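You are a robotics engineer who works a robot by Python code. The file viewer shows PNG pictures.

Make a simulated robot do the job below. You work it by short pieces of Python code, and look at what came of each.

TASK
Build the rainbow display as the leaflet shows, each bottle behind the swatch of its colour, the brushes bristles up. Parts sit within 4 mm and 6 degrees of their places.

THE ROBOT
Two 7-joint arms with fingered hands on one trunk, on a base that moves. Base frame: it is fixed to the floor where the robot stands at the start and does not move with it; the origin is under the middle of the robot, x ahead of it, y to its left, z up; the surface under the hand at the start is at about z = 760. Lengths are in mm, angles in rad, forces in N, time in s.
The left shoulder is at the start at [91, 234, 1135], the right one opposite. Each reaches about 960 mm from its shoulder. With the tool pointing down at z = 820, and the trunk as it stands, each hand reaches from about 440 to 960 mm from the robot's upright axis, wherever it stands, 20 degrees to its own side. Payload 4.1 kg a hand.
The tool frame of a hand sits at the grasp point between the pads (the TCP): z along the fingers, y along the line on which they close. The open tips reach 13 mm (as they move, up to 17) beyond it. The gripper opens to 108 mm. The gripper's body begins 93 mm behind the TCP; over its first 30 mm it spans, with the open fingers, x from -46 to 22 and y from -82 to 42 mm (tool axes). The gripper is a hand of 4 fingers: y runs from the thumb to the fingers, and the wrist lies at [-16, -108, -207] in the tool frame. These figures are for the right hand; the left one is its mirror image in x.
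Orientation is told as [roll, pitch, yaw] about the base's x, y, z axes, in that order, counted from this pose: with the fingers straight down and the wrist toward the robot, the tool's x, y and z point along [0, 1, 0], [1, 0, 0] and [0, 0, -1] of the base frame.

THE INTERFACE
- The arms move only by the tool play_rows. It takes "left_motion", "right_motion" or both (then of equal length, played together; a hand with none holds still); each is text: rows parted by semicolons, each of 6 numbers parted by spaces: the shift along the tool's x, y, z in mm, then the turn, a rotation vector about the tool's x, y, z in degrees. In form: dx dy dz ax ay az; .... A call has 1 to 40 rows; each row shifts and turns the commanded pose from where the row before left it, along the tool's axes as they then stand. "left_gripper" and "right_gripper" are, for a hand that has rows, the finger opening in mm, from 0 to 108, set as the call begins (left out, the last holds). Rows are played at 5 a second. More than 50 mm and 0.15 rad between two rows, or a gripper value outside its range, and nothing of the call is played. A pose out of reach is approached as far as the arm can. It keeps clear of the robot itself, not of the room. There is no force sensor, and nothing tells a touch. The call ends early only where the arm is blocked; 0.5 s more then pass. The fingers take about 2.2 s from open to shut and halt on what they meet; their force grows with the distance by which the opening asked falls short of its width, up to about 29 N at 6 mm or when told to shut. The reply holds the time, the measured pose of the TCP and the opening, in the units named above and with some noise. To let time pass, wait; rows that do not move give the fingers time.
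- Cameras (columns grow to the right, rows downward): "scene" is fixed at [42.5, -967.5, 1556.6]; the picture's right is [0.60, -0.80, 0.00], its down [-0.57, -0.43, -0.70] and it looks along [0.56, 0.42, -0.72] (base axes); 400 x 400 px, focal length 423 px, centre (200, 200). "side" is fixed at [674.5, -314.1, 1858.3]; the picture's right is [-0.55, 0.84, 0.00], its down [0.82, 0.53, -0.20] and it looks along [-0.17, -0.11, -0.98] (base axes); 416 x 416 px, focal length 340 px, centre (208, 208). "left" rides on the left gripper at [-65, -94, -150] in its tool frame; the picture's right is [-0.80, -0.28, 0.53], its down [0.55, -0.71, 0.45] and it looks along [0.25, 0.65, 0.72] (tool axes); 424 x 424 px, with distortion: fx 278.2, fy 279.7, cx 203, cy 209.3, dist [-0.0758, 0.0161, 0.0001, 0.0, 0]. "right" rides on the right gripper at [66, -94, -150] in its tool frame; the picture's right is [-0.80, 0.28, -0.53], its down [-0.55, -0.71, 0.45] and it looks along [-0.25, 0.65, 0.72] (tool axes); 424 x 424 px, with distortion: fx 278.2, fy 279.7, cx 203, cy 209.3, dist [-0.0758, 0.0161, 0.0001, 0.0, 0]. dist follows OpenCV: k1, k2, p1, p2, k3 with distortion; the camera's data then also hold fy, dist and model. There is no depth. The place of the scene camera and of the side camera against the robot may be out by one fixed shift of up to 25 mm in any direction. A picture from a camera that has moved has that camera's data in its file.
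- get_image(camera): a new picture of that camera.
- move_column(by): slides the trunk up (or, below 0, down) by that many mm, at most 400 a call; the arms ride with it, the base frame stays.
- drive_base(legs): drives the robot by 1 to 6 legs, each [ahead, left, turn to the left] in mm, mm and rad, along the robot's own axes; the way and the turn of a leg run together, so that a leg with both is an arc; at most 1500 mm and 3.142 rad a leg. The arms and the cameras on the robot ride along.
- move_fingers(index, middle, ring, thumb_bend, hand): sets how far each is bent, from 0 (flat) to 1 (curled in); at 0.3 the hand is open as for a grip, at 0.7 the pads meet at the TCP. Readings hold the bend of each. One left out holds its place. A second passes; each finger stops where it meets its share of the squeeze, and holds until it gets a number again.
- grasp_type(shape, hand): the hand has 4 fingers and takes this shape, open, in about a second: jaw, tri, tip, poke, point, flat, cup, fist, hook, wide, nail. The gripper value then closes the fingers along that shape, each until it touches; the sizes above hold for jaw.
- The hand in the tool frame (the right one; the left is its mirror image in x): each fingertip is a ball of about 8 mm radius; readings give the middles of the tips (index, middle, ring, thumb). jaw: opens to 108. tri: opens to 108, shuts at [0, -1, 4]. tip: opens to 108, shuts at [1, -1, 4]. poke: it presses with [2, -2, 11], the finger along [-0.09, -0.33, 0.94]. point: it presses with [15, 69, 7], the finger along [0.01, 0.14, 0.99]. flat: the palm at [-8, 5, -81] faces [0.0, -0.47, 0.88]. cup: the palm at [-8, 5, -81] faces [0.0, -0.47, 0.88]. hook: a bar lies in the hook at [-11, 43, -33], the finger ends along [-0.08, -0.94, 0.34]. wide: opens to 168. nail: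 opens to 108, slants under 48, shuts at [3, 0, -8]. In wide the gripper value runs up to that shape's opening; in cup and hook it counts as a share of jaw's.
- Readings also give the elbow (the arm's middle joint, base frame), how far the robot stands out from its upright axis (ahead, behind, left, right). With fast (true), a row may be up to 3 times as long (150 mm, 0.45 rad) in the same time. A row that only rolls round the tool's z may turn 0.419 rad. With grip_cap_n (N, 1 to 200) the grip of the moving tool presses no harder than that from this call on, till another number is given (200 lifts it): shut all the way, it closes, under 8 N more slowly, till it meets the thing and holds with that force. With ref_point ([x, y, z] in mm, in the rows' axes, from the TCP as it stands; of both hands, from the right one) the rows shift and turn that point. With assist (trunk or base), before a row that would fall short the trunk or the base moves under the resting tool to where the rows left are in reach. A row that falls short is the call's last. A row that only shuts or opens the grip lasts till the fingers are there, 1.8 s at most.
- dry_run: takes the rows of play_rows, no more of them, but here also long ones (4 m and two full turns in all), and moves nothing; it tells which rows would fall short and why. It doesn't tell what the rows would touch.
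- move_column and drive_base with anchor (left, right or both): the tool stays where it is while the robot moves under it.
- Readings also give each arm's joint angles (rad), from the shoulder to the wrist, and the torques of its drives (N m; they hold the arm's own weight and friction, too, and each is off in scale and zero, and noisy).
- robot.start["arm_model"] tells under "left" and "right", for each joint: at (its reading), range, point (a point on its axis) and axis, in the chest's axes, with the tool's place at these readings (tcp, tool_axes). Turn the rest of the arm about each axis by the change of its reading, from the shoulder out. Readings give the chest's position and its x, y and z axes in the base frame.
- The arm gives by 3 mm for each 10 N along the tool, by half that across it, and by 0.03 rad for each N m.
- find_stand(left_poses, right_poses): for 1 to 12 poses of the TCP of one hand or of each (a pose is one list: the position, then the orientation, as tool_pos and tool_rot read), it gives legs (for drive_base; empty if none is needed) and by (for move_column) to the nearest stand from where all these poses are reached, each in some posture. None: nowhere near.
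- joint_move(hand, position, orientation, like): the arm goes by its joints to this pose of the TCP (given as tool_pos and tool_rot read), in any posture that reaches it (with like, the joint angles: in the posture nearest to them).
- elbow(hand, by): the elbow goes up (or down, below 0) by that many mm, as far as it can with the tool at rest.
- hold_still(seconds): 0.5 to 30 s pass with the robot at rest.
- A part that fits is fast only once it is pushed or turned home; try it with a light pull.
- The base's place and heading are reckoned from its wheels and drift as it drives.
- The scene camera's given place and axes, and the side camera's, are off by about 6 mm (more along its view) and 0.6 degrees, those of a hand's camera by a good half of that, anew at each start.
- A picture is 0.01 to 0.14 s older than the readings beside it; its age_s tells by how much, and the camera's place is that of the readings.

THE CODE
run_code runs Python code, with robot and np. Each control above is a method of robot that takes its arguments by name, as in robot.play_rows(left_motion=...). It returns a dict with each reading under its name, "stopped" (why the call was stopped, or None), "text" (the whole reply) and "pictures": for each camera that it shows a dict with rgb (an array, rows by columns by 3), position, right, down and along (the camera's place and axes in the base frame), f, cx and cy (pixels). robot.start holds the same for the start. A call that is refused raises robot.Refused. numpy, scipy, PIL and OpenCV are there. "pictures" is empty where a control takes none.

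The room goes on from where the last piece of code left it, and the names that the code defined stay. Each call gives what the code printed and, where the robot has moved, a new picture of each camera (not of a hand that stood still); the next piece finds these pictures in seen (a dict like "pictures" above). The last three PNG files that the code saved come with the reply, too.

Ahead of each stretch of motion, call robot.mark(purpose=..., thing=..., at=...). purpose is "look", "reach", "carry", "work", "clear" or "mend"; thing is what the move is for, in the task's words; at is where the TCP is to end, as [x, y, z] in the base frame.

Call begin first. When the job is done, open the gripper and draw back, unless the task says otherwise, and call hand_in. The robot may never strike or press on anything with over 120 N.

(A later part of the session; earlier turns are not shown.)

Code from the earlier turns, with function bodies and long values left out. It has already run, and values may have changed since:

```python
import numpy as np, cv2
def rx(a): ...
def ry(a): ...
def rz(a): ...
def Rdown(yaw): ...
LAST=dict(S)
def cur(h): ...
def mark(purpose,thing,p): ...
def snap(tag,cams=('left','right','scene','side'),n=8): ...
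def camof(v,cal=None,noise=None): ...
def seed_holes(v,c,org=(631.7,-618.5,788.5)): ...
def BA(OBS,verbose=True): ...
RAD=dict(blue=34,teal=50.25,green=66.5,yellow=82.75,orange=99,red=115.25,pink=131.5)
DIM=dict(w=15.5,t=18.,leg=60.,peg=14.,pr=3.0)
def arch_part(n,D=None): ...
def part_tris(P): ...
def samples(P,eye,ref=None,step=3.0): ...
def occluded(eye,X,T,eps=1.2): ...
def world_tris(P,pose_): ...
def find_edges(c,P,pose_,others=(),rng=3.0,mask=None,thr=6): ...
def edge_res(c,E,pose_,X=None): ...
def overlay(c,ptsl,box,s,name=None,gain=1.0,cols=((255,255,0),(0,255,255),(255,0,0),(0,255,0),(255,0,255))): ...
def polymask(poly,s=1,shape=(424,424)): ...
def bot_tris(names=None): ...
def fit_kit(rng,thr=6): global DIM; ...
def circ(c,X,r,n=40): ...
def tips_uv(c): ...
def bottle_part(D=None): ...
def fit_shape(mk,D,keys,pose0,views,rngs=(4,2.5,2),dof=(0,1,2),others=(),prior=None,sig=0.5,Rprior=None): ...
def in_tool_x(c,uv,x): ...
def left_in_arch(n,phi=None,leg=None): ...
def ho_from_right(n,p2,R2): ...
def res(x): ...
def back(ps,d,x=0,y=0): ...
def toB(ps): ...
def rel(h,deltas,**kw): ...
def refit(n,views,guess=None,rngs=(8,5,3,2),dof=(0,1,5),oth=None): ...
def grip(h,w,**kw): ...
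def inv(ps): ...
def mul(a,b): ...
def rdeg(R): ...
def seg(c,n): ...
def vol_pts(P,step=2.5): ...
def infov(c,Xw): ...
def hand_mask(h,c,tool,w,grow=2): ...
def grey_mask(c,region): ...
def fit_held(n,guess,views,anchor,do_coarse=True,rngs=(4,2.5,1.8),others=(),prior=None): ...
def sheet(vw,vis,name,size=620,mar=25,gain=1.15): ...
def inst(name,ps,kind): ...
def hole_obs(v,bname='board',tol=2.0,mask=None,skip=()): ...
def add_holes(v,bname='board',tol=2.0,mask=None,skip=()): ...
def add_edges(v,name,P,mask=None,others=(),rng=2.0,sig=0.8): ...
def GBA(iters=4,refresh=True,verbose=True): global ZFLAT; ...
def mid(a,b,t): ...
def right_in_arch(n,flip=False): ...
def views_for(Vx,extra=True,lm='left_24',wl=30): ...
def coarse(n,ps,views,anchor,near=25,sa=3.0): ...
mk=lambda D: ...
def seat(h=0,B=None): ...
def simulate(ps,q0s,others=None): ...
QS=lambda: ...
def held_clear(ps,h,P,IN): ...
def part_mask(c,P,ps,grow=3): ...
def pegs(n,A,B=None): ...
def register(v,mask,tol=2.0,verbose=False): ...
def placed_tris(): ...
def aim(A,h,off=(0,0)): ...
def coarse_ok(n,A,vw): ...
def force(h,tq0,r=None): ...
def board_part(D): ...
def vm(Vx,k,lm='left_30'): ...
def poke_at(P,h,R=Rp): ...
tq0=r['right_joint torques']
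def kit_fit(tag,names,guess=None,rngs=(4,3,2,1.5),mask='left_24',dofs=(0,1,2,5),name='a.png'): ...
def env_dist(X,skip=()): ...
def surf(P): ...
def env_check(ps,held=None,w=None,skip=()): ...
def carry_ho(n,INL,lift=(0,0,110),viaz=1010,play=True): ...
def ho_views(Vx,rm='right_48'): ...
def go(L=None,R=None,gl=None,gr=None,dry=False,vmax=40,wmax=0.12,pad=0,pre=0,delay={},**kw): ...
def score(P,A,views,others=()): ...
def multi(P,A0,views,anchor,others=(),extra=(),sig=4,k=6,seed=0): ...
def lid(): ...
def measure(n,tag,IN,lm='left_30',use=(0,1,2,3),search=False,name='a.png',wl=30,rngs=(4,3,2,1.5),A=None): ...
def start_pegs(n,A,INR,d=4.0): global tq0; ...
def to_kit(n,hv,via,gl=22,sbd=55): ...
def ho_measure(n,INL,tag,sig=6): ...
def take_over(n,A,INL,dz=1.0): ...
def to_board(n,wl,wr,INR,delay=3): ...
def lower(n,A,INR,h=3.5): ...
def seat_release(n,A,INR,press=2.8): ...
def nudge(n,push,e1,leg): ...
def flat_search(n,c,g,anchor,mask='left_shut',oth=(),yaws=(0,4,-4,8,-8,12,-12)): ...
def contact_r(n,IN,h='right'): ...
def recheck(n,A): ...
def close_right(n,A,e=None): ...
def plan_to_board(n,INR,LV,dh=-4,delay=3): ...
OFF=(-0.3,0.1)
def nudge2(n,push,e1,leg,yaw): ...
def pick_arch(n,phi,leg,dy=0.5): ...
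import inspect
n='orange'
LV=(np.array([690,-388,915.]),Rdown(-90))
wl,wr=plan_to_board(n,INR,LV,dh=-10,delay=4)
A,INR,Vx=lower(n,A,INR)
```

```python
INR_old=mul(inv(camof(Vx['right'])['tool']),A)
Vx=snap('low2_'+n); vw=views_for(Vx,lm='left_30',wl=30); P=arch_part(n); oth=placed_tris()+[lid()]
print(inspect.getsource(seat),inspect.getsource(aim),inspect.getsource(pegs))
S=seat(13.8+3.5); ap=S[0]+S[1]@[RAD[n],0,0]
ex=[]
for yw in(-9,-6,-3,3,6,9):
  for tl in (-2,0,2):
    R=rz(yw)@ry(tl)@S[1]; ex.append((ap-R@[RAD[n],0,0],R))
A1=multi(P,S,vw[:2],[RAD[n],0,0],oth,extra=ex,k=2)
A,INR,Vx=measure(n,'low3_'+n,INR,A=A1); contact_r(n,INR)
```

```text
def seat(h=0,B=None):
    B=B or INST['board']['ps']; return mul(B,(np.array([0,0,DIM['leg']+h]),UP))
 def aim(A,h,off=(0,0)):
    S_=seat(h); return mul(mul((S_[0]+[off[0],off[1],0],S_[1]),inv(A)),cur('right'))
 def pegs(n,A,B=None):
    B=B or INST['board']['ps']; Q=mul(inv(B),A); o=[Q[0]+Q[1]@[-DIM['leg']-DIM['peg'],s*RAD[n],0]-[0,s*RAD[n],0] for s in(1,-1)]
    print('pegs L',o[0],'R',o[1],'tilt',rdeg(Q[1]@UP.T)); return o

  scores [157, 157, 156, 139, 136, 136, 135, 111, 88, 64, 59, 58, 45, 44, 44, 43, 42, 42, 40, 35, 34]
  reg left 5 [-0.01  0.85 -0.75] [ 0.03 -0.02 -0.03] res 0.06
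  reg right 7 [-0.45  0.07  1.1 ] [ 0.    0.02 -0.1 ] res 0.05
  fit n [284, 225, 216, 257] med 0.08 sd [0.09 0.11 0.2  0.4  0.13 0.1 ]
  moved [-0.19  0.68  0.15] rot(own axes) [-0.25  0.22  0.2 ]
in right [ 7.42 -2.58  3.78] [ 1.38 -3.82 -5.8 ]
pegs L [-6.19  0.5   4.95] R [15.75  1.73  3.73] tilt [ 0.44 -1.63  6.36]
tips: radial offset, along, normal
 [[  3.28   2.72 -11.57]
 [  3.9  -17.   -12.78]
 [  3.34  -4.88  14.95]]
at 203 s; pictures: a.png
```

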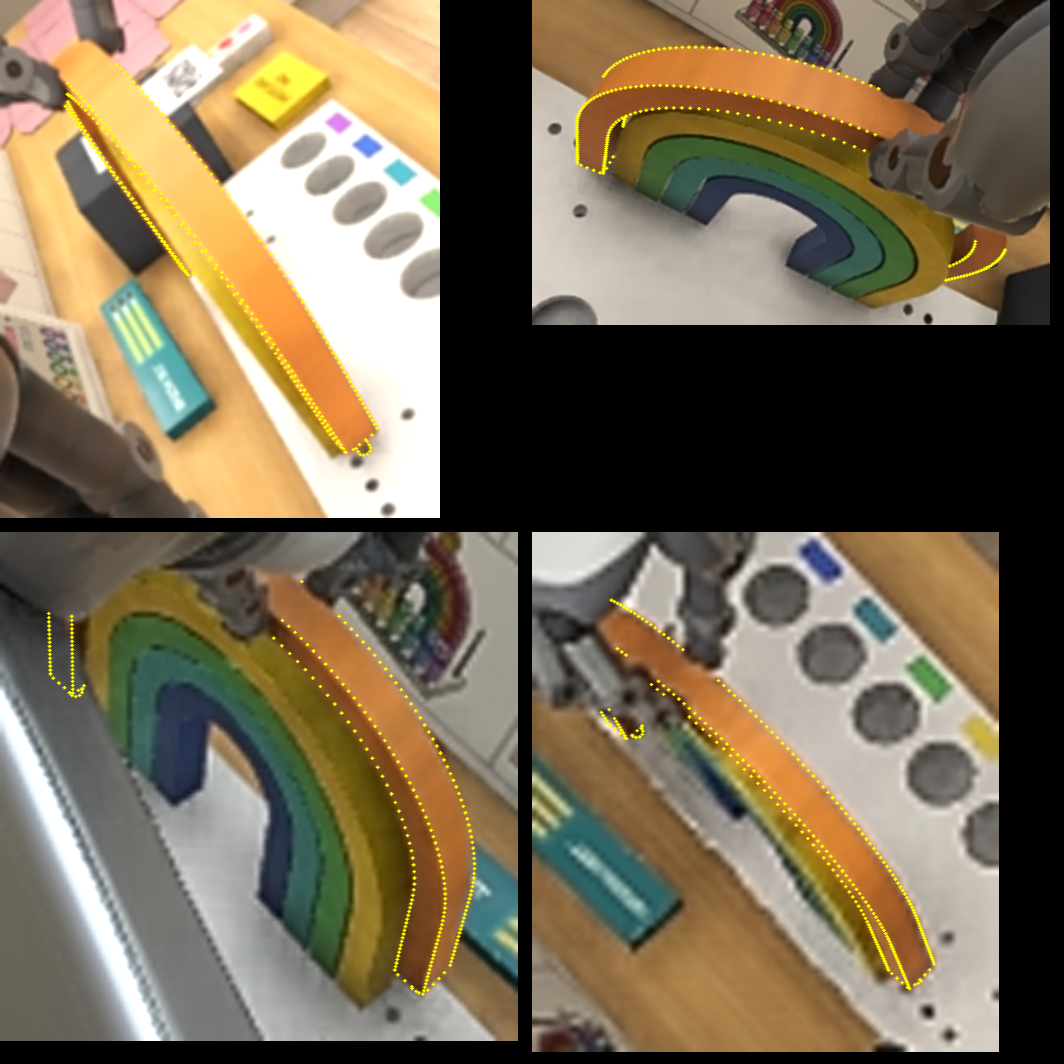

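```python
T3=aim(A,13.8+4.2,(0,-0.2)); pr=cur('right')
T1=mid(pr,T3,0.15); T1=(T1[0]+[0,-1.2,0.3],T1[1])
mark('carry',n+' arch',T3[0]); tq=LAST['right_joint torques']
r=go(R=[(*T1,3),(*T3,3)],wmax=0.025,pad=2); print(r['right_fingertips'],force('right',tq))
def measure2(n,tag,INR,h=17.5):
    Vx=snap(tag+'_s'); vw=views_for(Vx,lm='left_30',wl=30); P=arch_part(n); oth=placed_tris()+[lid()]
    A0=mul(vw[1][0]['tool'],INR); ap=A0[0]+A0[1]@[RAD[n],0,0]; ex=[]
    for yw in(-6,-3,3,6):
        for tl in (-1.5,1.5):
            R=rz(yw)@ry(tl)@A0[1]; ex.append((ap-R@[RAD[n],0,0],R))
    A1=multi(P,A0,vw[:2],[RAD[n],0,0],oth,extra=ex,k=2,sig=2)
    A,IN,Vx=measure(n,tag,INR,A=A1); contact_r(n,IN); return A,IN,Vx
A,INR,Vx=measure2(n,'low4_'+n,INR)
```

```text
right at [ 634.15 -623.44  971.5 ] err [-0.9   1.41 -0.49] rot err [-0.3  -0.19  0.3 ] w 7.7 q [ 44.  75. -58. 140.  35. -77.  87.] t 205.4
[[9.6, 8.6, 3.4], [-8.7, 11.9, 3.5], [-26.2, -4.9, -71.2], [0.6, -16.9, 2.8]] [ 0.44  0.37 -1.3 ]
  scores [152, 152, 152, 152, 152, 152, 152, 150, 149, 64, 28]
  reg left 7 [ 0.08  0.95 -0.73] [ 0.02 -0.02 -0.06] res 0.05
  reg right 4 [-0.21 -0.51  1.37] [-0.01  0.02 -0.16] res 0.1
  fit n [141, 266, 226, 232] med 0.06 sd [0.08 0.11 0.22 0.43 0.11 0.09]
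  moved [-0.21  0.25  1.16] rot(own axes) [-0.18  0.03  0.36]
in right [ 7.69 -2.56  3.63] [ 1.52 -3.72 -5.33]
pegs L [-0.16  0.18  3.74] R [-0.93  0.19  4.43] tilt [-0.2  -0.05 -0.22]
tips: radial offset, along, normal
 [[  3.63   1.34 -11.28]
 [  3.83 -17.15 -12.88]
 [  3.16  -5.26  14.95]]
at 205 s; pictures: scene, right, side, a.png
```

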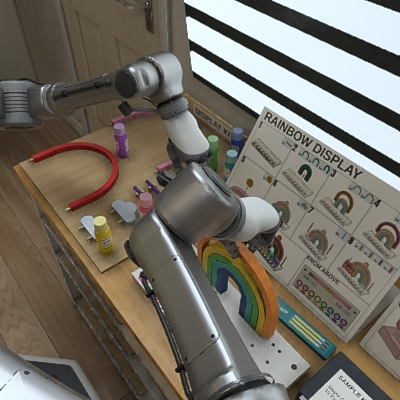

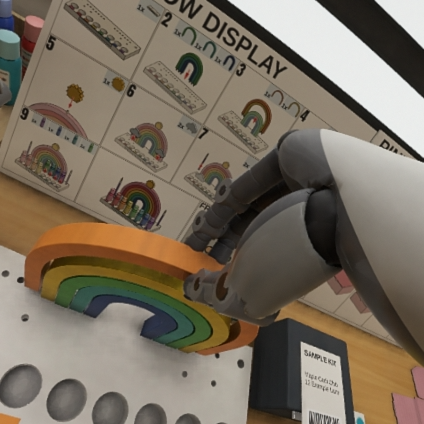

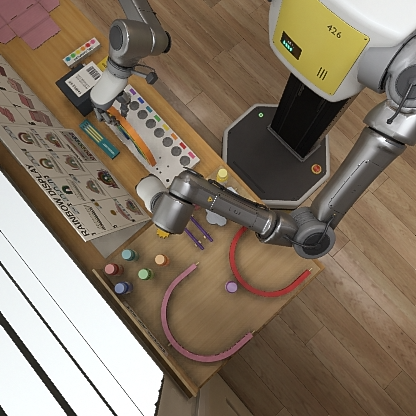

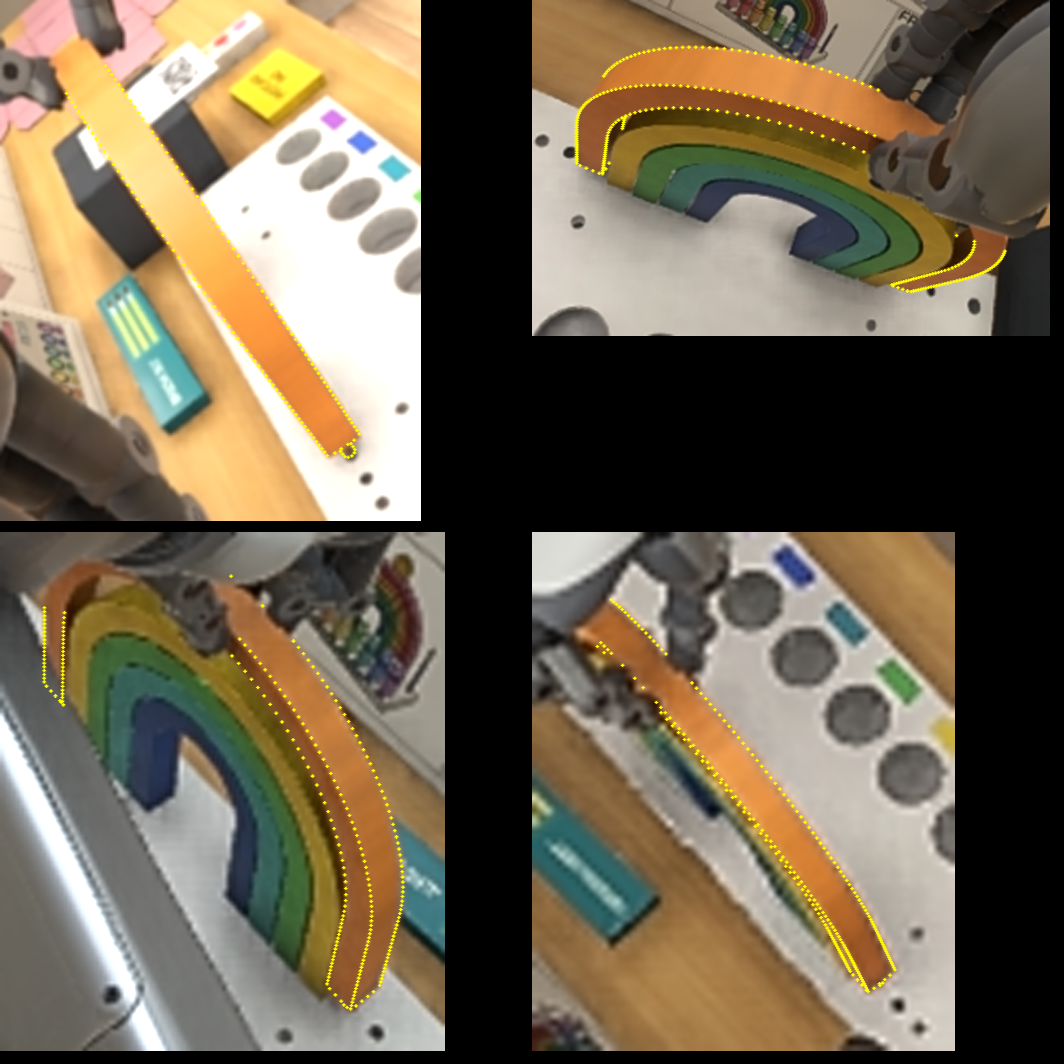

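```python
print(OFF)
A,INR,Vx=start_pegs(n,A,INR); contact_r(n,INR)
```

```text
(-0.3, 0.1)
pegs L [-0.16  0.18  3.74] R [-0.93  0.19  4.43] tilt [-0.2  -0.05 -0.22]
right at [ 633.64 -625.36  966.52] err [-0.92 -1.23  3.14] rot err [ 0.08 -0.2  -0.34] w 8.1 q [ 43.  75. -58. 140.  34. -76.  87.] t 207.3
[[9.6, 8.6, 3.4], [-9.5, 11.0, 4.2], [-26.2, -4.9, -71.2], [0.6, -16.9, 2.8]] [ 1.98 -3.41  9.98]
  reg left 7 [-0.08  0.86 -0.76] [ 0.03 -0.01 -0.08] res 0.05
  reg right 4 [ 0.75 -0.27  2.2 ] [-0.   -0.01 -0.06] res 0.05
  fit n [215, 262, 225, 213] med 0.06 sd [0.08 0.1  0.21 0.48 0.12 0.08]
  moved [0.64 0.21 2.69] rot(own axes) [-0.3  -0.22 -0.03]
in right [ 8.19 -2.72  3.17] [ 1.31 -3.69 -5.1 ]
pegs L [ 1.83 -0.04  0.68] R [ 0.15 -0.03  0.27] tilt [ 0.12 -0.43 -0.49]
tips: radial offset, along, normal
 [[  3.09   0.9  -11.4 ]
 [  2.74 -18.25 -12.13]
 [  2.75  -5.8   14.8 ]]
at 207 s; pictures: scene, right, side, a.png
```

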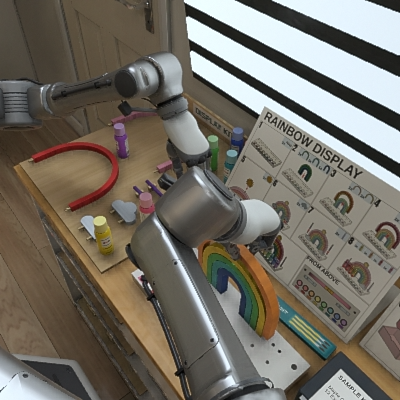

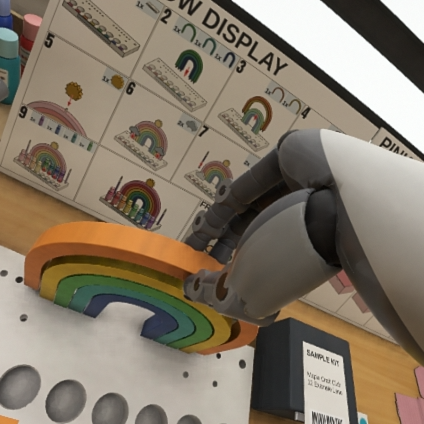

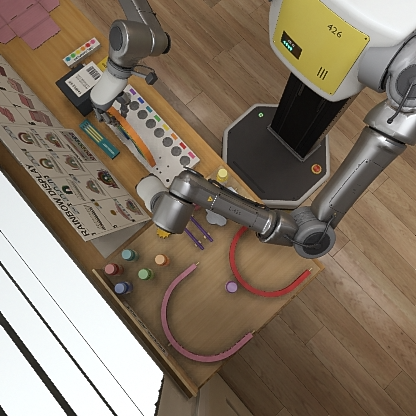

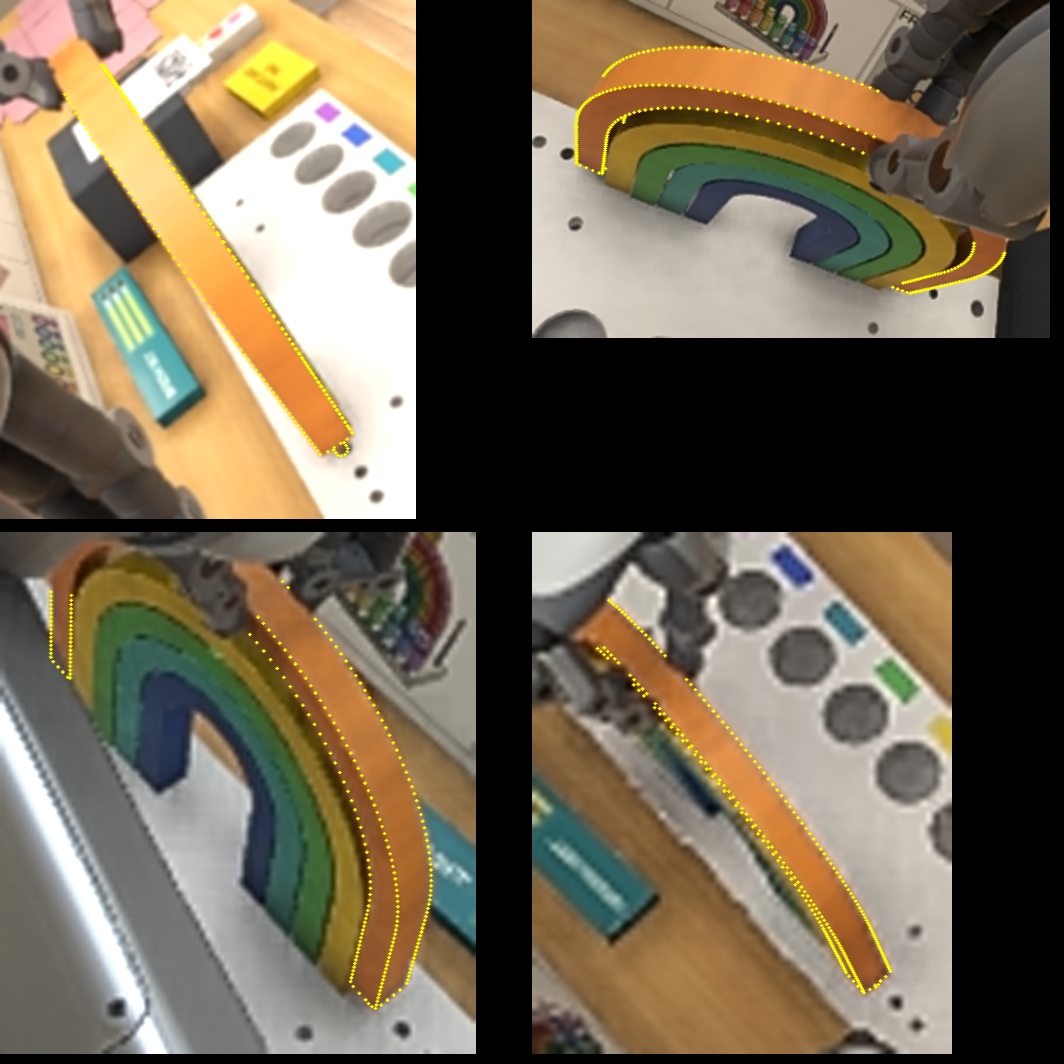

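```python
def reslide(n,A,INR,ease=3.8,d=4.5,off=(-0.4,0.1)):
    p,Rm=cur('right'); h0=np.mean([o[2] for o in pegs(n,A)])
    T0=(p+[0,0,ease],Rm); T1=aim(A,13.8+h0+ease,off); T2=aim(A,13.8+h0+ease-d,off)
    r=go(R=[(*T0,4),(*T1,1.0),(*T1,1.0),(*T2,2.0)],wmax=0.006,pad=1); print(r['right_fingertips'],force('right',tq0))
    return measure(n,'ins2_'+n,INR)
A,INR,Vx=reslide(n,A,INR); contact_r(n,INR)
```

```text
pegs L [ 1.83 -0.04  0.68] R [ 0.15 -0.03  0.27] tilt [ 0.12 -0.43 -0.49]
right at [ 635.79 -625.25  966.93] err [ 2.14 -0.39  1.1 ] rot err [ 0.31  0.05 -0.23] w 8.0 q [ 43.  75. -57. 139.  35. -76.  87.] t 209.4
[[9.4, 10.3, 3.8], [-7.5, 11.2, 3.5], [-26.2, -4.9, -71.2], [0.6, -16.9, 2.8]] [ 1.95 -3.91 11.62]
  reg left 7 [0.41 0.97 0.13] [-0.05 -0.01 -0.03] res 0.05
  reg right 4 [-1.17 -0.82  1.94] [-0.02  0.03 -0.06] res 0.05
  fit n [220, 259, 226, 214] med 0.07 sd [0.08 0.11 0.21 0.48 0.11 0.08]
  moved [-0.6  -1.48  1.29] rot(own axes) [-0.52 -0.17 -0.23]
in right [ 7.53 -2.12  3.78] [ 1.11 -3.43 -4.65]
pegs L [1.89 0.16 0.97] R [-0.45  0.19 -0.91] tilt [ 0.54 -0.11 -0.68]
tips: radial offset, along, normal
 [[  3.32   1.35 -12.52]
 [  3.78 -15.56 -12.05]
 [  3.44  -5.25  15.31]]
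at 209 s; pictures: scene, side, a.png
```

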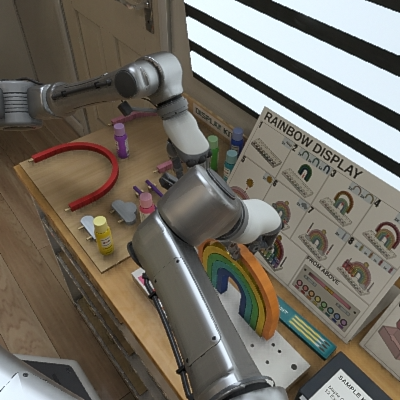

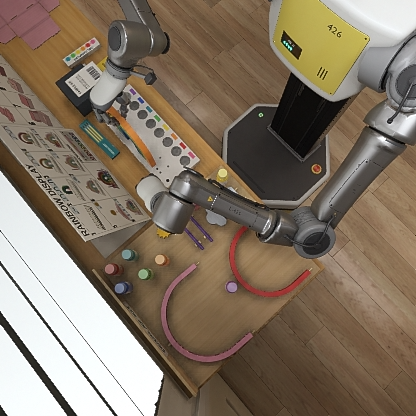

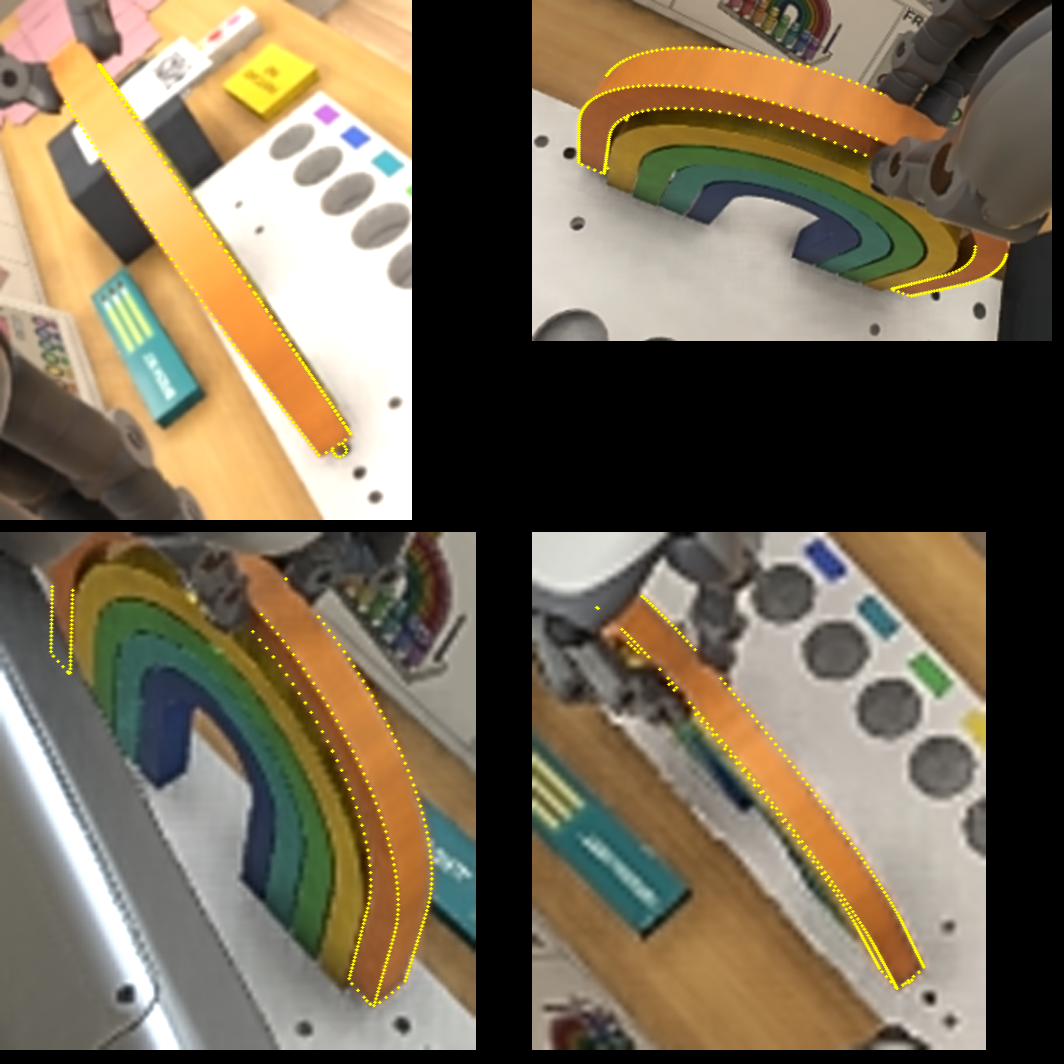

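```python
p,Rm=cur('right')
T0=(p+[0,0,5.6],Rm); piv=A[0]+A[1]@[-DIM['leg']-DIM['peg'],-RAD[n],0]+[0,0,5.6]
Rr=rz(0.55); T1=(piv+Rr@(T0[0]-piv),Rr@Rm)
r=go(R=[(*T0,3),(*T1,1.0)],wmax=0.01,pad=1); print(r['right_fingertips'],force('right',tq0))
A,INR,Vx=measure(n,'ins3_'+n,INR)
```

```text
right at [ 633.53 -623.74  967.75] err [-1.39  1.48 -4.78] rot err [-0.1   0.25  0.21] w 7.6 q [ 43.  75. -57. 140.  36. -76.  86.] t 211.1
[[8.1, 9.8, 4.7], [-7.0, 10.7, 4.4], [-26.2, -4.9, -71.2], [0.6, -16.9, 2.8]] [ 1.37 -1.3   2.26]
  reg left 7 [0.36 0.94 0.08] [-0.06 -0.01 -0.01] res 0.07
  reg right 5 [-0.34 -0.65  1.39] [-0.02  0.02 -0.06] res 0.09
  fit n [142, 262, 234, 233] med 0.06 sd [0.08 0.1  0.21 0.4  0.12 0.09]
  moved [-0.46 -1.34  1.51] rot(own axes) [-0.83 -0.73  0.17]
in right [ 6.85 -2.22  3.62] [ 0.34 -3.56 -3.91]
pegs L [1.73 0.37 0.92] R [-0.66  0.39 -0.1 ] tilt [ 0.29 -0.6  -0.69]
at 211 s; pictures: scene, side, a.png
```

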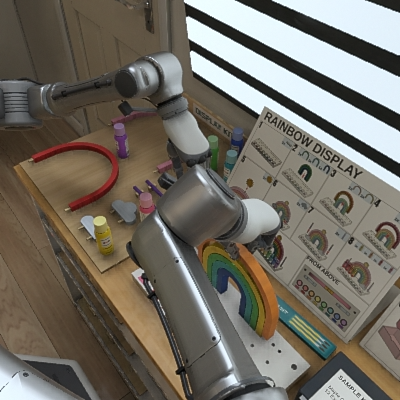

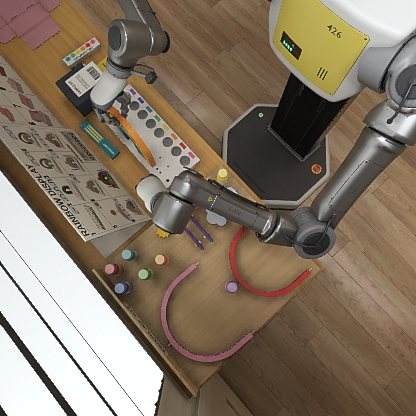

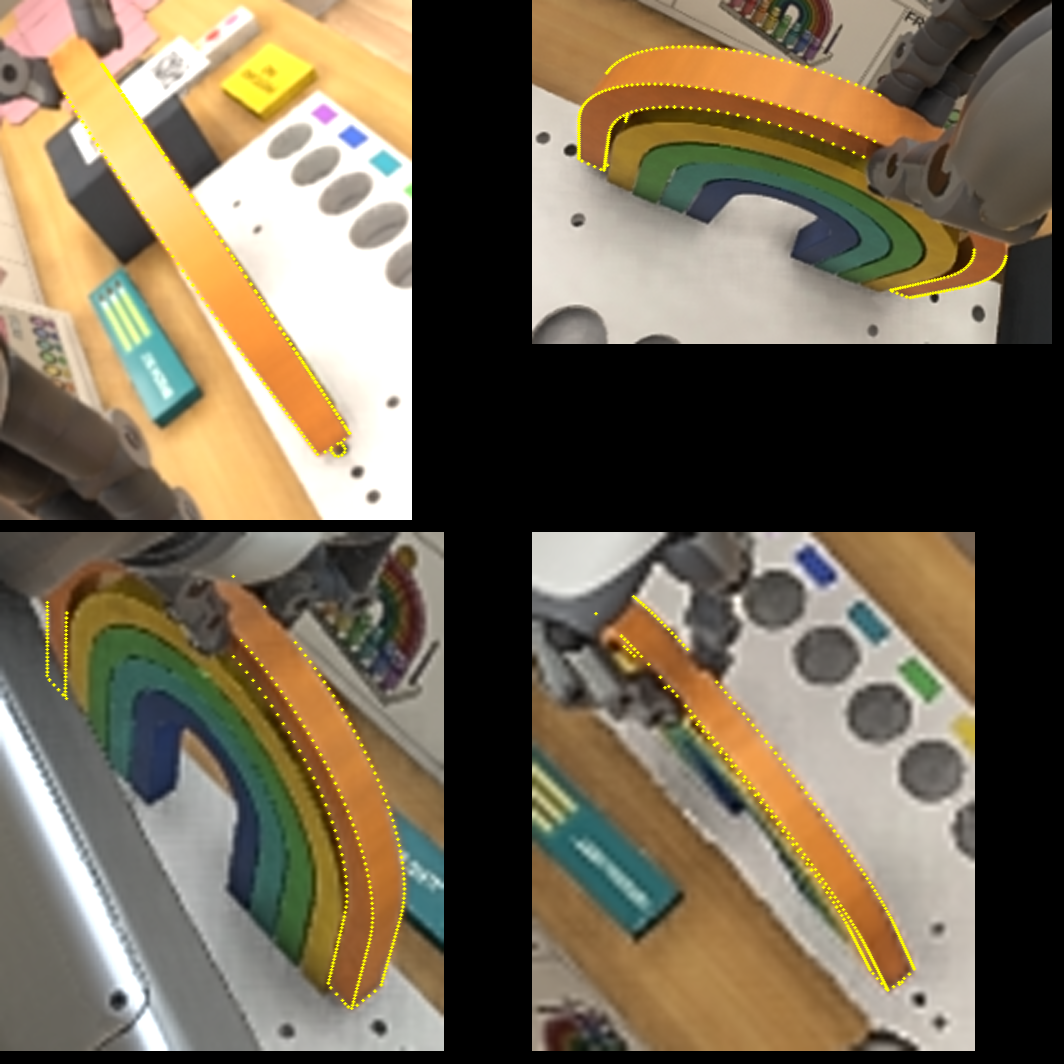

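```python
p,Rm=cur('right')
T0=(p+[0,0,2.6],Rm); piv=A[0]+A[1]@[-DIM['leg']-DIM['peg'],-RAD[n],0]+[0,0,2.6]
Rr=rz(0.45); T1=(piv+Rr@(T0[0]-piv),Rr@Rm)
r=go(R=[(*T0,3),(*T1,1.0)],wmax=0.01,pad=1); print(r['right_fingertips'],force('right',tq0))
A,INR,Vx=measure(n,'ins4_'+n,INR)
```

```text
right at [ 632.88 -622.7   970.68] err [0.07 1.03 0.33] rot err [0.15 0.13 0.15] w 7.8 q [ 43.  75. -57. 140.  36. -76.  86.] t 212.4
[[8.1, 9.8, 4.7], [-8.9, 11.3, 3.7], [-26.2, -4.9, -71.2], [0.6, -16.9, 2.8]] [ 0.68 -0.05 -0.17]
  reg left 7 [-0.05 -0.81  0.92] [-0.08  0.    0.01] res 0.06
  reg right 5 [-0.03 -1.78  1.04] [-0.03  0.01 -0.05] res 0.09
  fit n [145, 215, 92, 200] med 0.12 sd [0.17 0.13 0.28 0.52 0.16 0.18]
  moved [ 1.75 -1.    0.1 ] rot(own axes) [0.13 0.25 0.74]
in right [ 7.73 -0.52  4.65] [ 0.57 -4.27 -4.08]
pegs L [ 0.59 -0.64  1.59] R [ 0.95 -0.64  2.52] tilt [-0.27 -0.24  0.1 ]
at 212 s; pictures: scene, side, a.png
```

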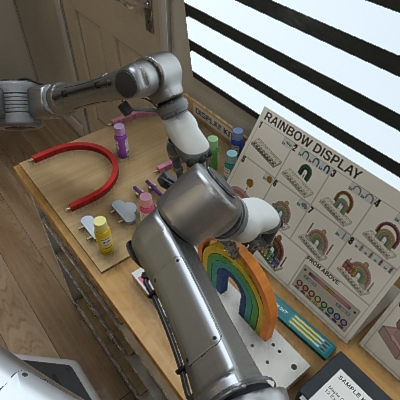

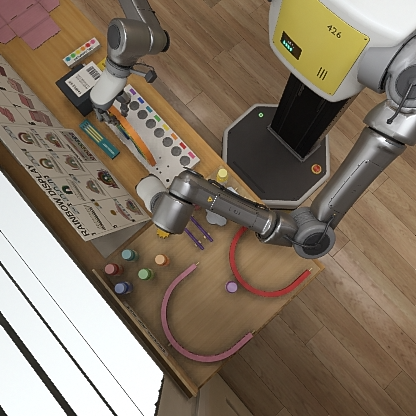

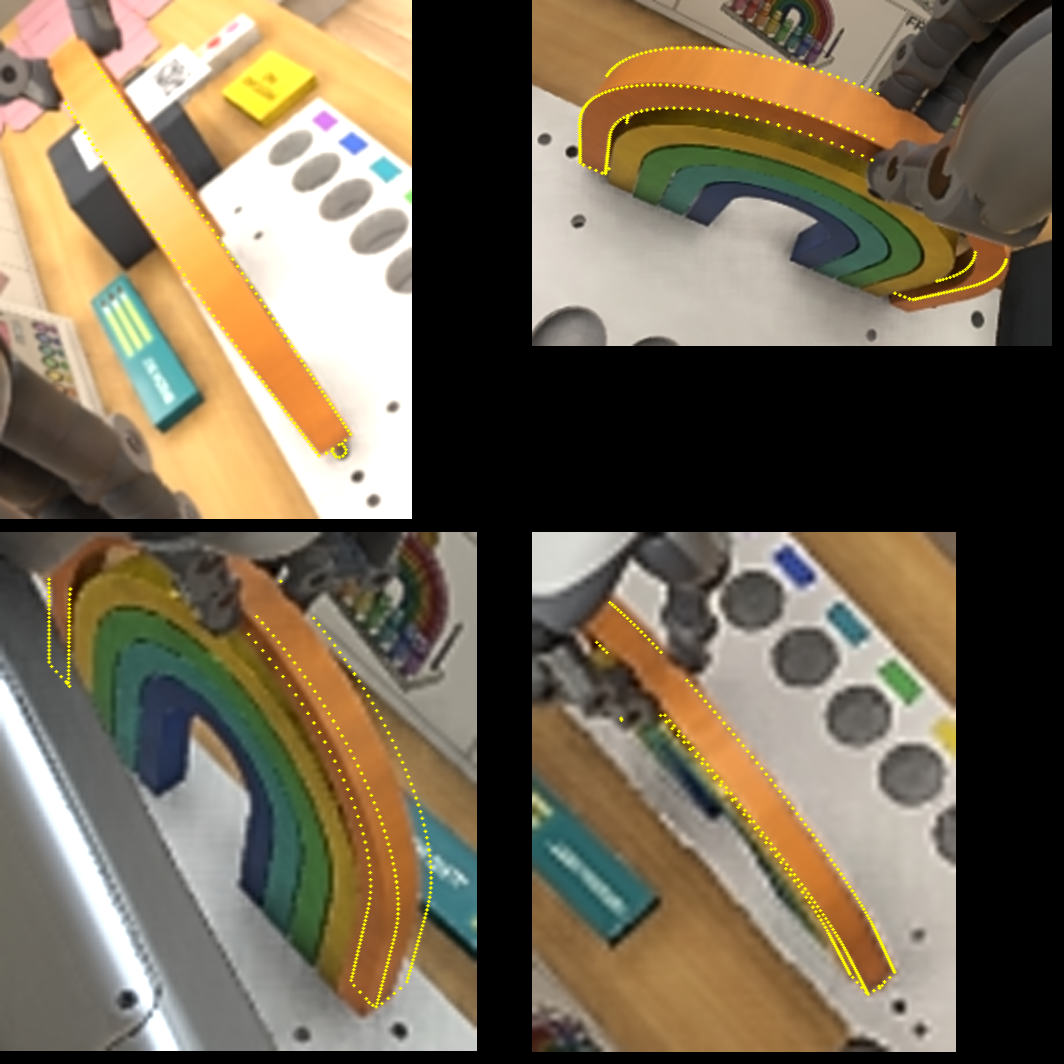

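```python
A,INR,Vx=measure2(n,'ins5_'+n,INR); print(LAST['right_fingertips'])
```

```text
scores [203, 203, 203, 203, 203, 203, 84, 76, 76, 76, 36]
  reg left 7 [-0.05 -0.81  0.92] [-0.08  0.    0.01] res 0.05
  reg right 5 [-0.03 -1.78  1.04] [-0.03  0.01 -0.05] res 0.09
  fit n [293, 275, 232, 222] med 0.07 sd [0.06 0.1  0.19 0.29 0.1  0.07]
  moved [-0.04 -1.7   1.06] rot(own axes) [-0.03 -0.01  0.07]
in right [ 6.41 -2.15  3.77] [ 1.34 -3.92 -2.12]
pegs L [-0.41 -0.71  3.01] R [-6.72 -0.61  2.64] tilt [ 0.12  0.6  -1.83]
tips: radial offset, along, normal
 [[  2.47   1.79 -12.02]
 [  3.46 -15.28 -12.88]
 [  3.35  -4.8   14.97]]
[[8.1, 9.8, 4.7], [-8.9, 11.3, 3.7], [-26.2, -4.9, -71.2], [0.6, -16.9, 2.8]]
at 212 s; pictures: a.png
```

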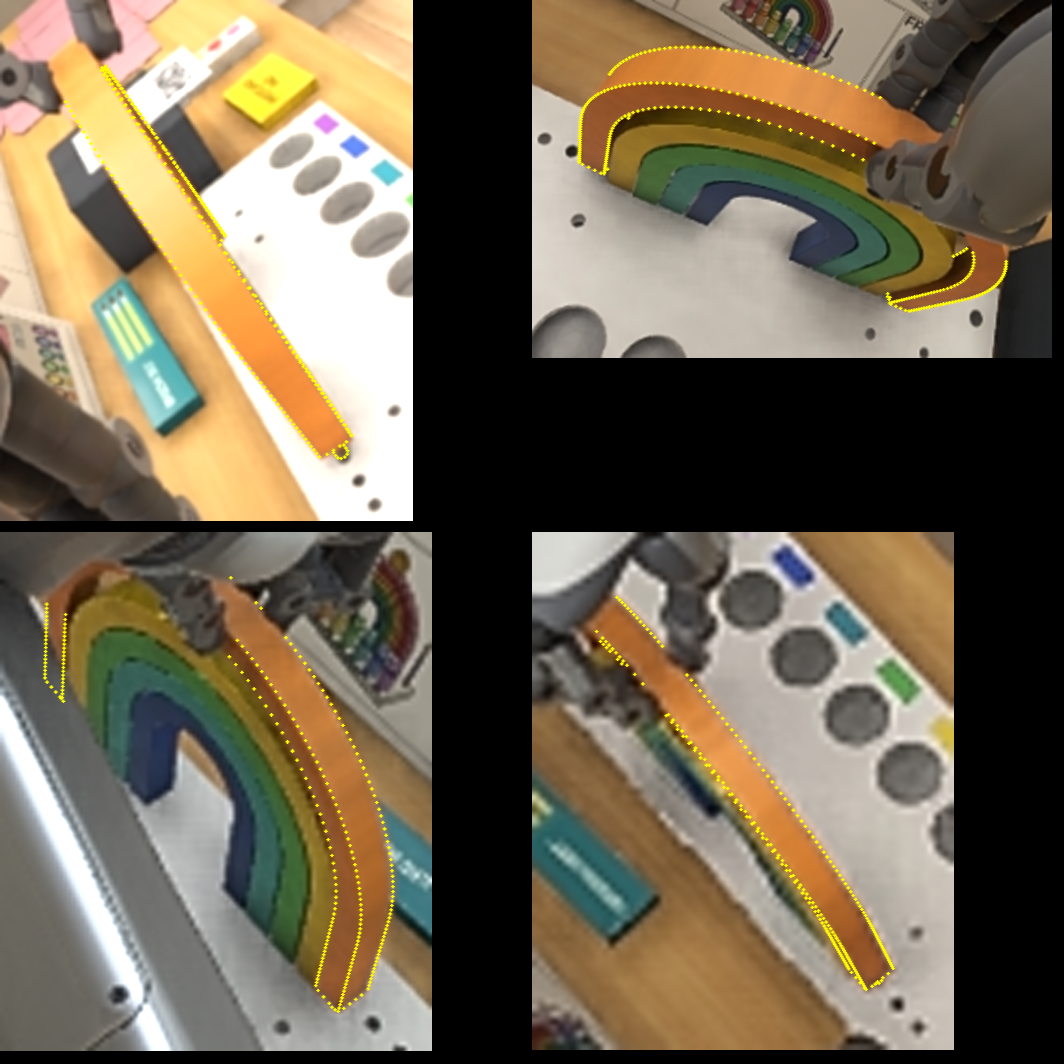

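```python
T3=aim(A,13.8+2.6,(-0.3,0.1))
r=go(R=[(*T3,3)],wmax=0.02,pad=1); print(r['right_fingertips'],force('right',tq0))
A,INR,Vx=measure2(n,'ins6_'+n,INR)
```

```text
right at [ 634.66 -623.51  970.12] err [ 0.24 -2.02 -0.38] rot err [-0.41 -0.08 -0.07] w 7.9 q [ 43.  76. -57. 140.  36. -74.  84.] t 213.7
[[6.8, 9.9, 4.8], [-8.9, 11.3, 3.7], [-26.2, -4.9, -71.2], [0.6, -16.9, 2.8]] [ 0.55 -0.02  0.02]
  scores [200, 200, 200, 200, 200, 200, 138, 76, 75, 73, 38]
  reg left 7 [-0.03 -0.92  0.85] [-0.08  0.   -0.  ] res 0.05
  reg right 6 [-0.3   0.64  1.5 ] [ 0.01  0.02 -0.01] res 0.06
  fit n [291, 273, 208, 209] med 0.06 sd [0.06 0.1  0.18 0.34 0.1  0.07]
  moved [-0.12  0.68  1.2 ] rot(own axes) [-0.04  0.02  0.05]
in right [ 6.22 -1.53  4.33] [ 1.57 -4.25 -0.71]
pegs L [ 2.03 -1.81  0.94] R [-2.91 -1.74  3.27] tilt [-0.67  0.21 -1.43]
tips: radial offset, along, normal
 [[  2.89   0.96 -11.44]
 [  3.92 -14.8  -12.63]
 [  3.82  -5.01  15.47]]
at 214 s; pictures: scene, side, a.png
```

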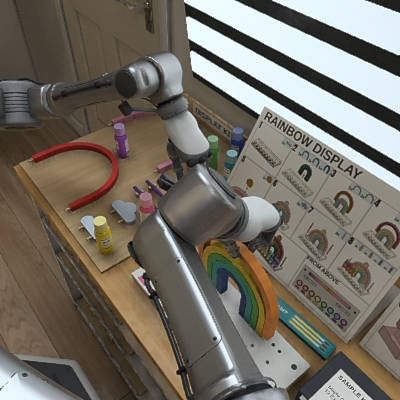

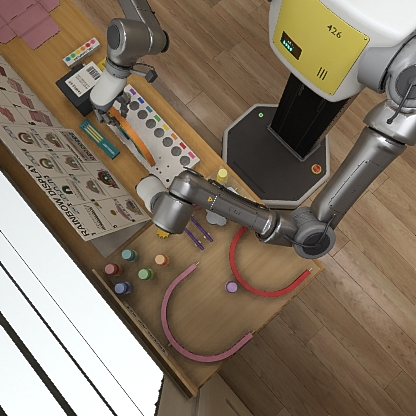

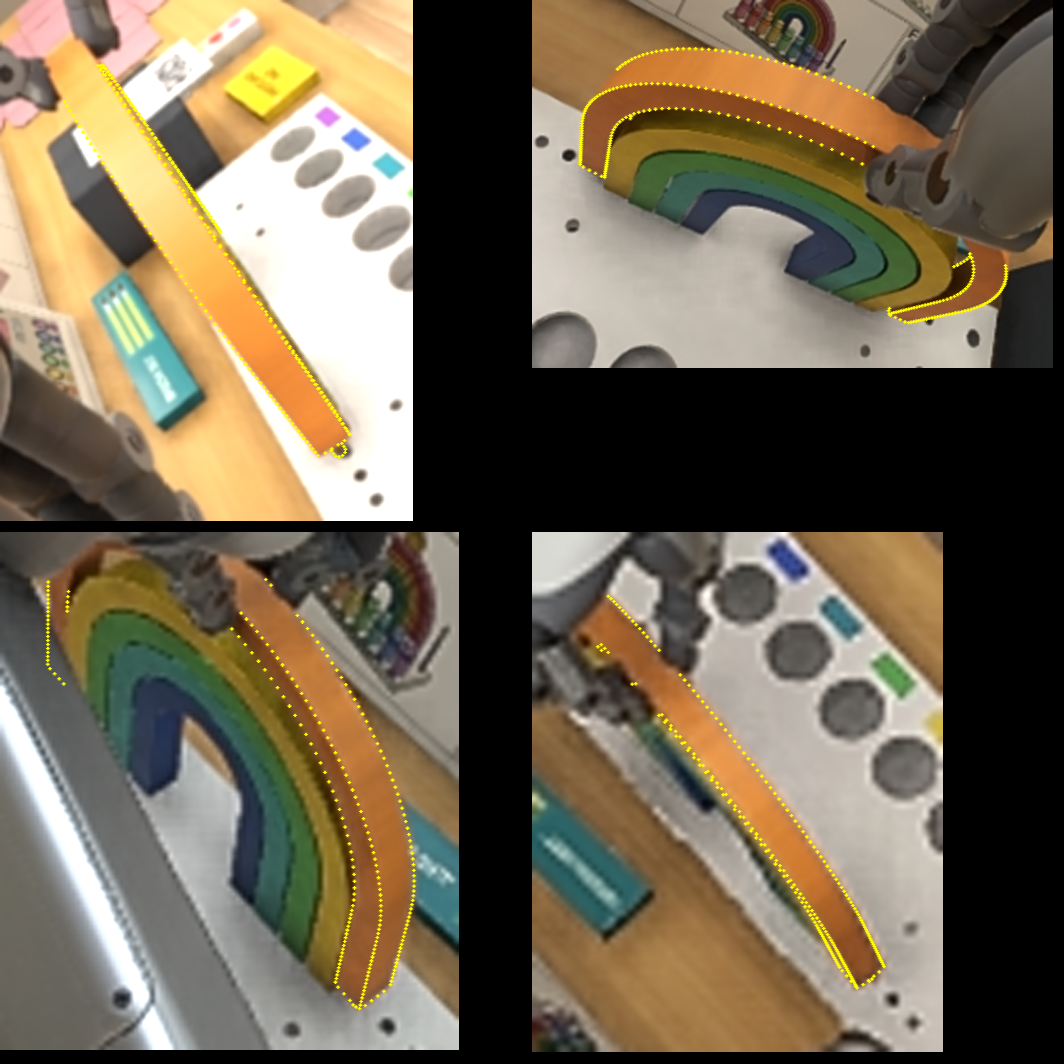

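```python
def aim2(A,h,off=(0,0),yaw=0,roll=0):
    S_=seat(h); c=S_[0]+S_[1]@[-DIM['leg']-DIM['peg'],0,0]; Rr=rz(yaw)@rx(roll)
    S2=(c+Rr@(S_[0]-c)+[off[0],off[1],0],Rr@S_[1]); return mul(mul(S2,inv(A)),cur('right'))
T3=aim2(A,13.8+3.2,(-0.3,0.1),yaw=0.55)
r=go(R=[(*T3,3)],wmax=0.02,pad=1); print(r['right_fingertips'],force('right',tq0))
A,INR,Vx=measure2(n,'ins7_'+n,INR)
```

```text
right at [ 635.52 -622.33  971.36] err [1.16 1.35 0.21] rot err [ 0.24 -0.18 -0.19] w 7.8 q [ 43.  76. -56. 140.  36. -71.  83.] t 215.0
[[8.6, 10.8, 3.6], [-8.9, 11.3, 3.7], [-26.2, -4.9, -71.2], [0.6, -16.9, 2.8]] [ 0.31 -0.12  0.41]
  scores [119, 118, 109, 108, 91, 85, 57, 54, 48, 44, 42]
  reg left 7 [-0.05 -0.96  0.95] [-0.07  0.    0.  ] res 0.06
  reg right 6 [-0.61 -0.45  1.37] [-0.04  0.03  0.03] res 0.07
  fit n [280, 243, 195, 189] med 0.16 sd [0.08 0.13 0.22 0.43 0.13 0.09]
  moved [-0.27 -1.71  0.62] rot(own axes) [-0.19  0.06 -0.56]
in right [ 5.32 -1.52  2.62] [ 2.21 -4.51  2.36]
pegs L [ 3.28 -0.75  4.88] R [-5.89 -0.54  5.01] tilt [-0.02  0.59 -2.66]
tips: radial offset, along, normal
 [[  2.86   4.33 -12.2 ]
 [  2.18 -13.07 -13.45]
 [  1.95  -4.79  15.15]]
at 215 s; pictures: scene, side, a.png
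```

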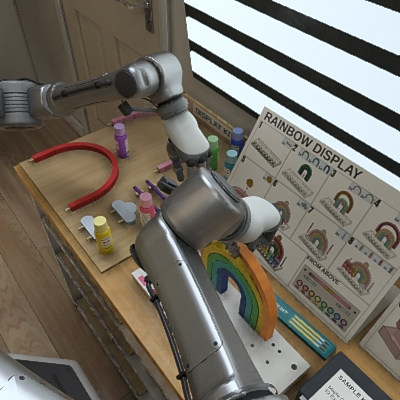

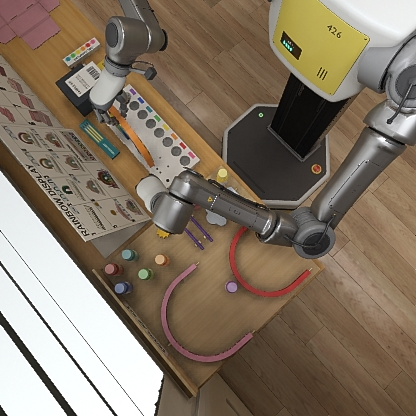

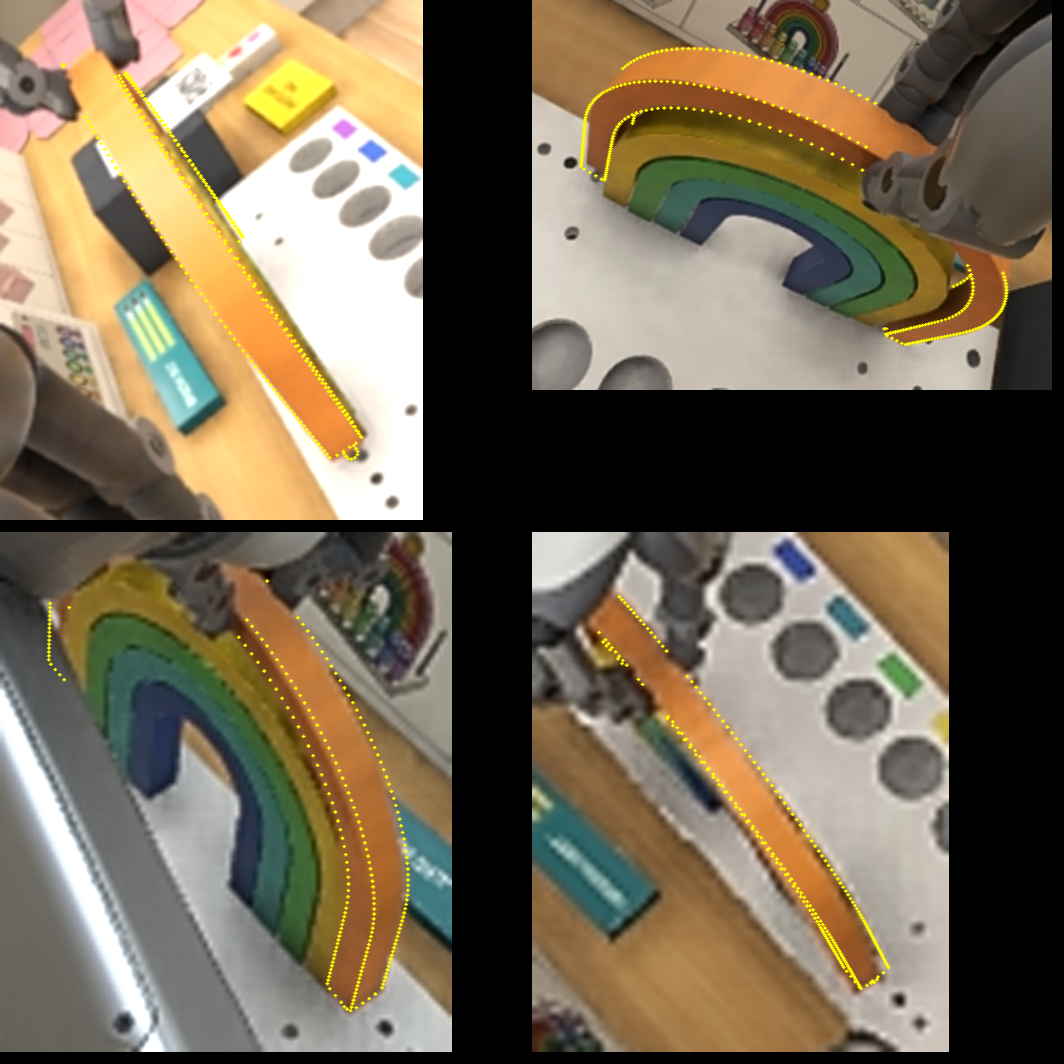

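```python
print(LAST['text'])
A,INR,Vx=measure2(n,'ins8_'+n,INR)
```

```text
t: 215.0
left_tool_pos: [567.3, -555.2, 914.4]
left_tool_rot: [0.004, 0.002, -1.839]
left_width: 29.2
left_shape: tri
left_bend: [0.59, 0.59, 0.95, 0.59]
left_fingertips: [[-9.4, 22.9, 3.9], [9.6, 21.2, 3.8], [26.8, -8.1, -60.1], [1.9, -24.1, 2.6]]
left_joint angles: [0.873, 0.377, -0.688, 1.724, 1.225, -1.438, -0.445]
left_joint torques: [25.23, 0.12, 5.56, 4.72, -0.11, 0.69, 0.02]
left_elbow: [449.5, -167.0, 1016.7]
right_tool_pos: [454.0, -764.5, 972.2]
right_tool_rot: [0.079, -0.03, -0.274]
right_width: 7.8
right_shape: tri
right_bend: [0.68, 0.68, 1.0, 0.63]
right_fingertips: [[8.6, 10.8, 3.6], [-8.9, 11.3, 3.7], [-26.2, -4.9, -71.2], [0.6, -16.9, 2.8]]
right_joint angles: [0.744, 1.335, -0.986, 2.436, 0.627, -1.246, 1.44]
right_joint torques: [15.75, 9.7, 10.54, 1.49, -2.33, 0.37, -0.07]
right_elbow: [82.6, -1000.6, 1180.1]
right joints allow a turn about the tool's z of: [1.571, -4.363]
trunk travel left (down, up): [-725.0, 215.0]
robot x, y, heading: [-11.7, -370.7, -0.252]
stands out: [669.0, 289.0, 387.0, 649.0]
chest position: [-6.4, -374.6, 1221.1]
chest axes: [[0.9688, -0.2478, -0.004], [0.2478, 0.9688, 0.0013], [0.0036, -0.0023, 1.0]]
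  scores [117, 117, 116, 108, 108, 105, 91, 82, 80, 63, 35]
  reg left 7 [-0.05 -0.96  0.95] [-0.07  0.    0.  ] res 0.06
  reg right 6 [-0.61 -0.45  1.37] [-0.04  0.03  0.03] res 0.07
  fit n [278, 243, 196, 189] med 0.16 sd [0.08 0.14 0.22 0.43 0.13 0.09]
  moved [-0.25 -1.34  0.46] rot(own axes) [-0.21  0.08 -0.41]
in right [ 5.46 -1.52  2.71] [ 2.22 -4.57  2.37]
pegs L [ 3.27 -0.78  4.7 ] R [-5.96 -0.57  5.03] tilt [-0.08  0.61 -2.67]
tips: radial offset, along, normal
 [[  2.94   4.19 -12.19]
 [  2.26 -13.22 -13.45]
 [  2.03  -4.95  15.15]]
at 215 s; pictures: a.png
```

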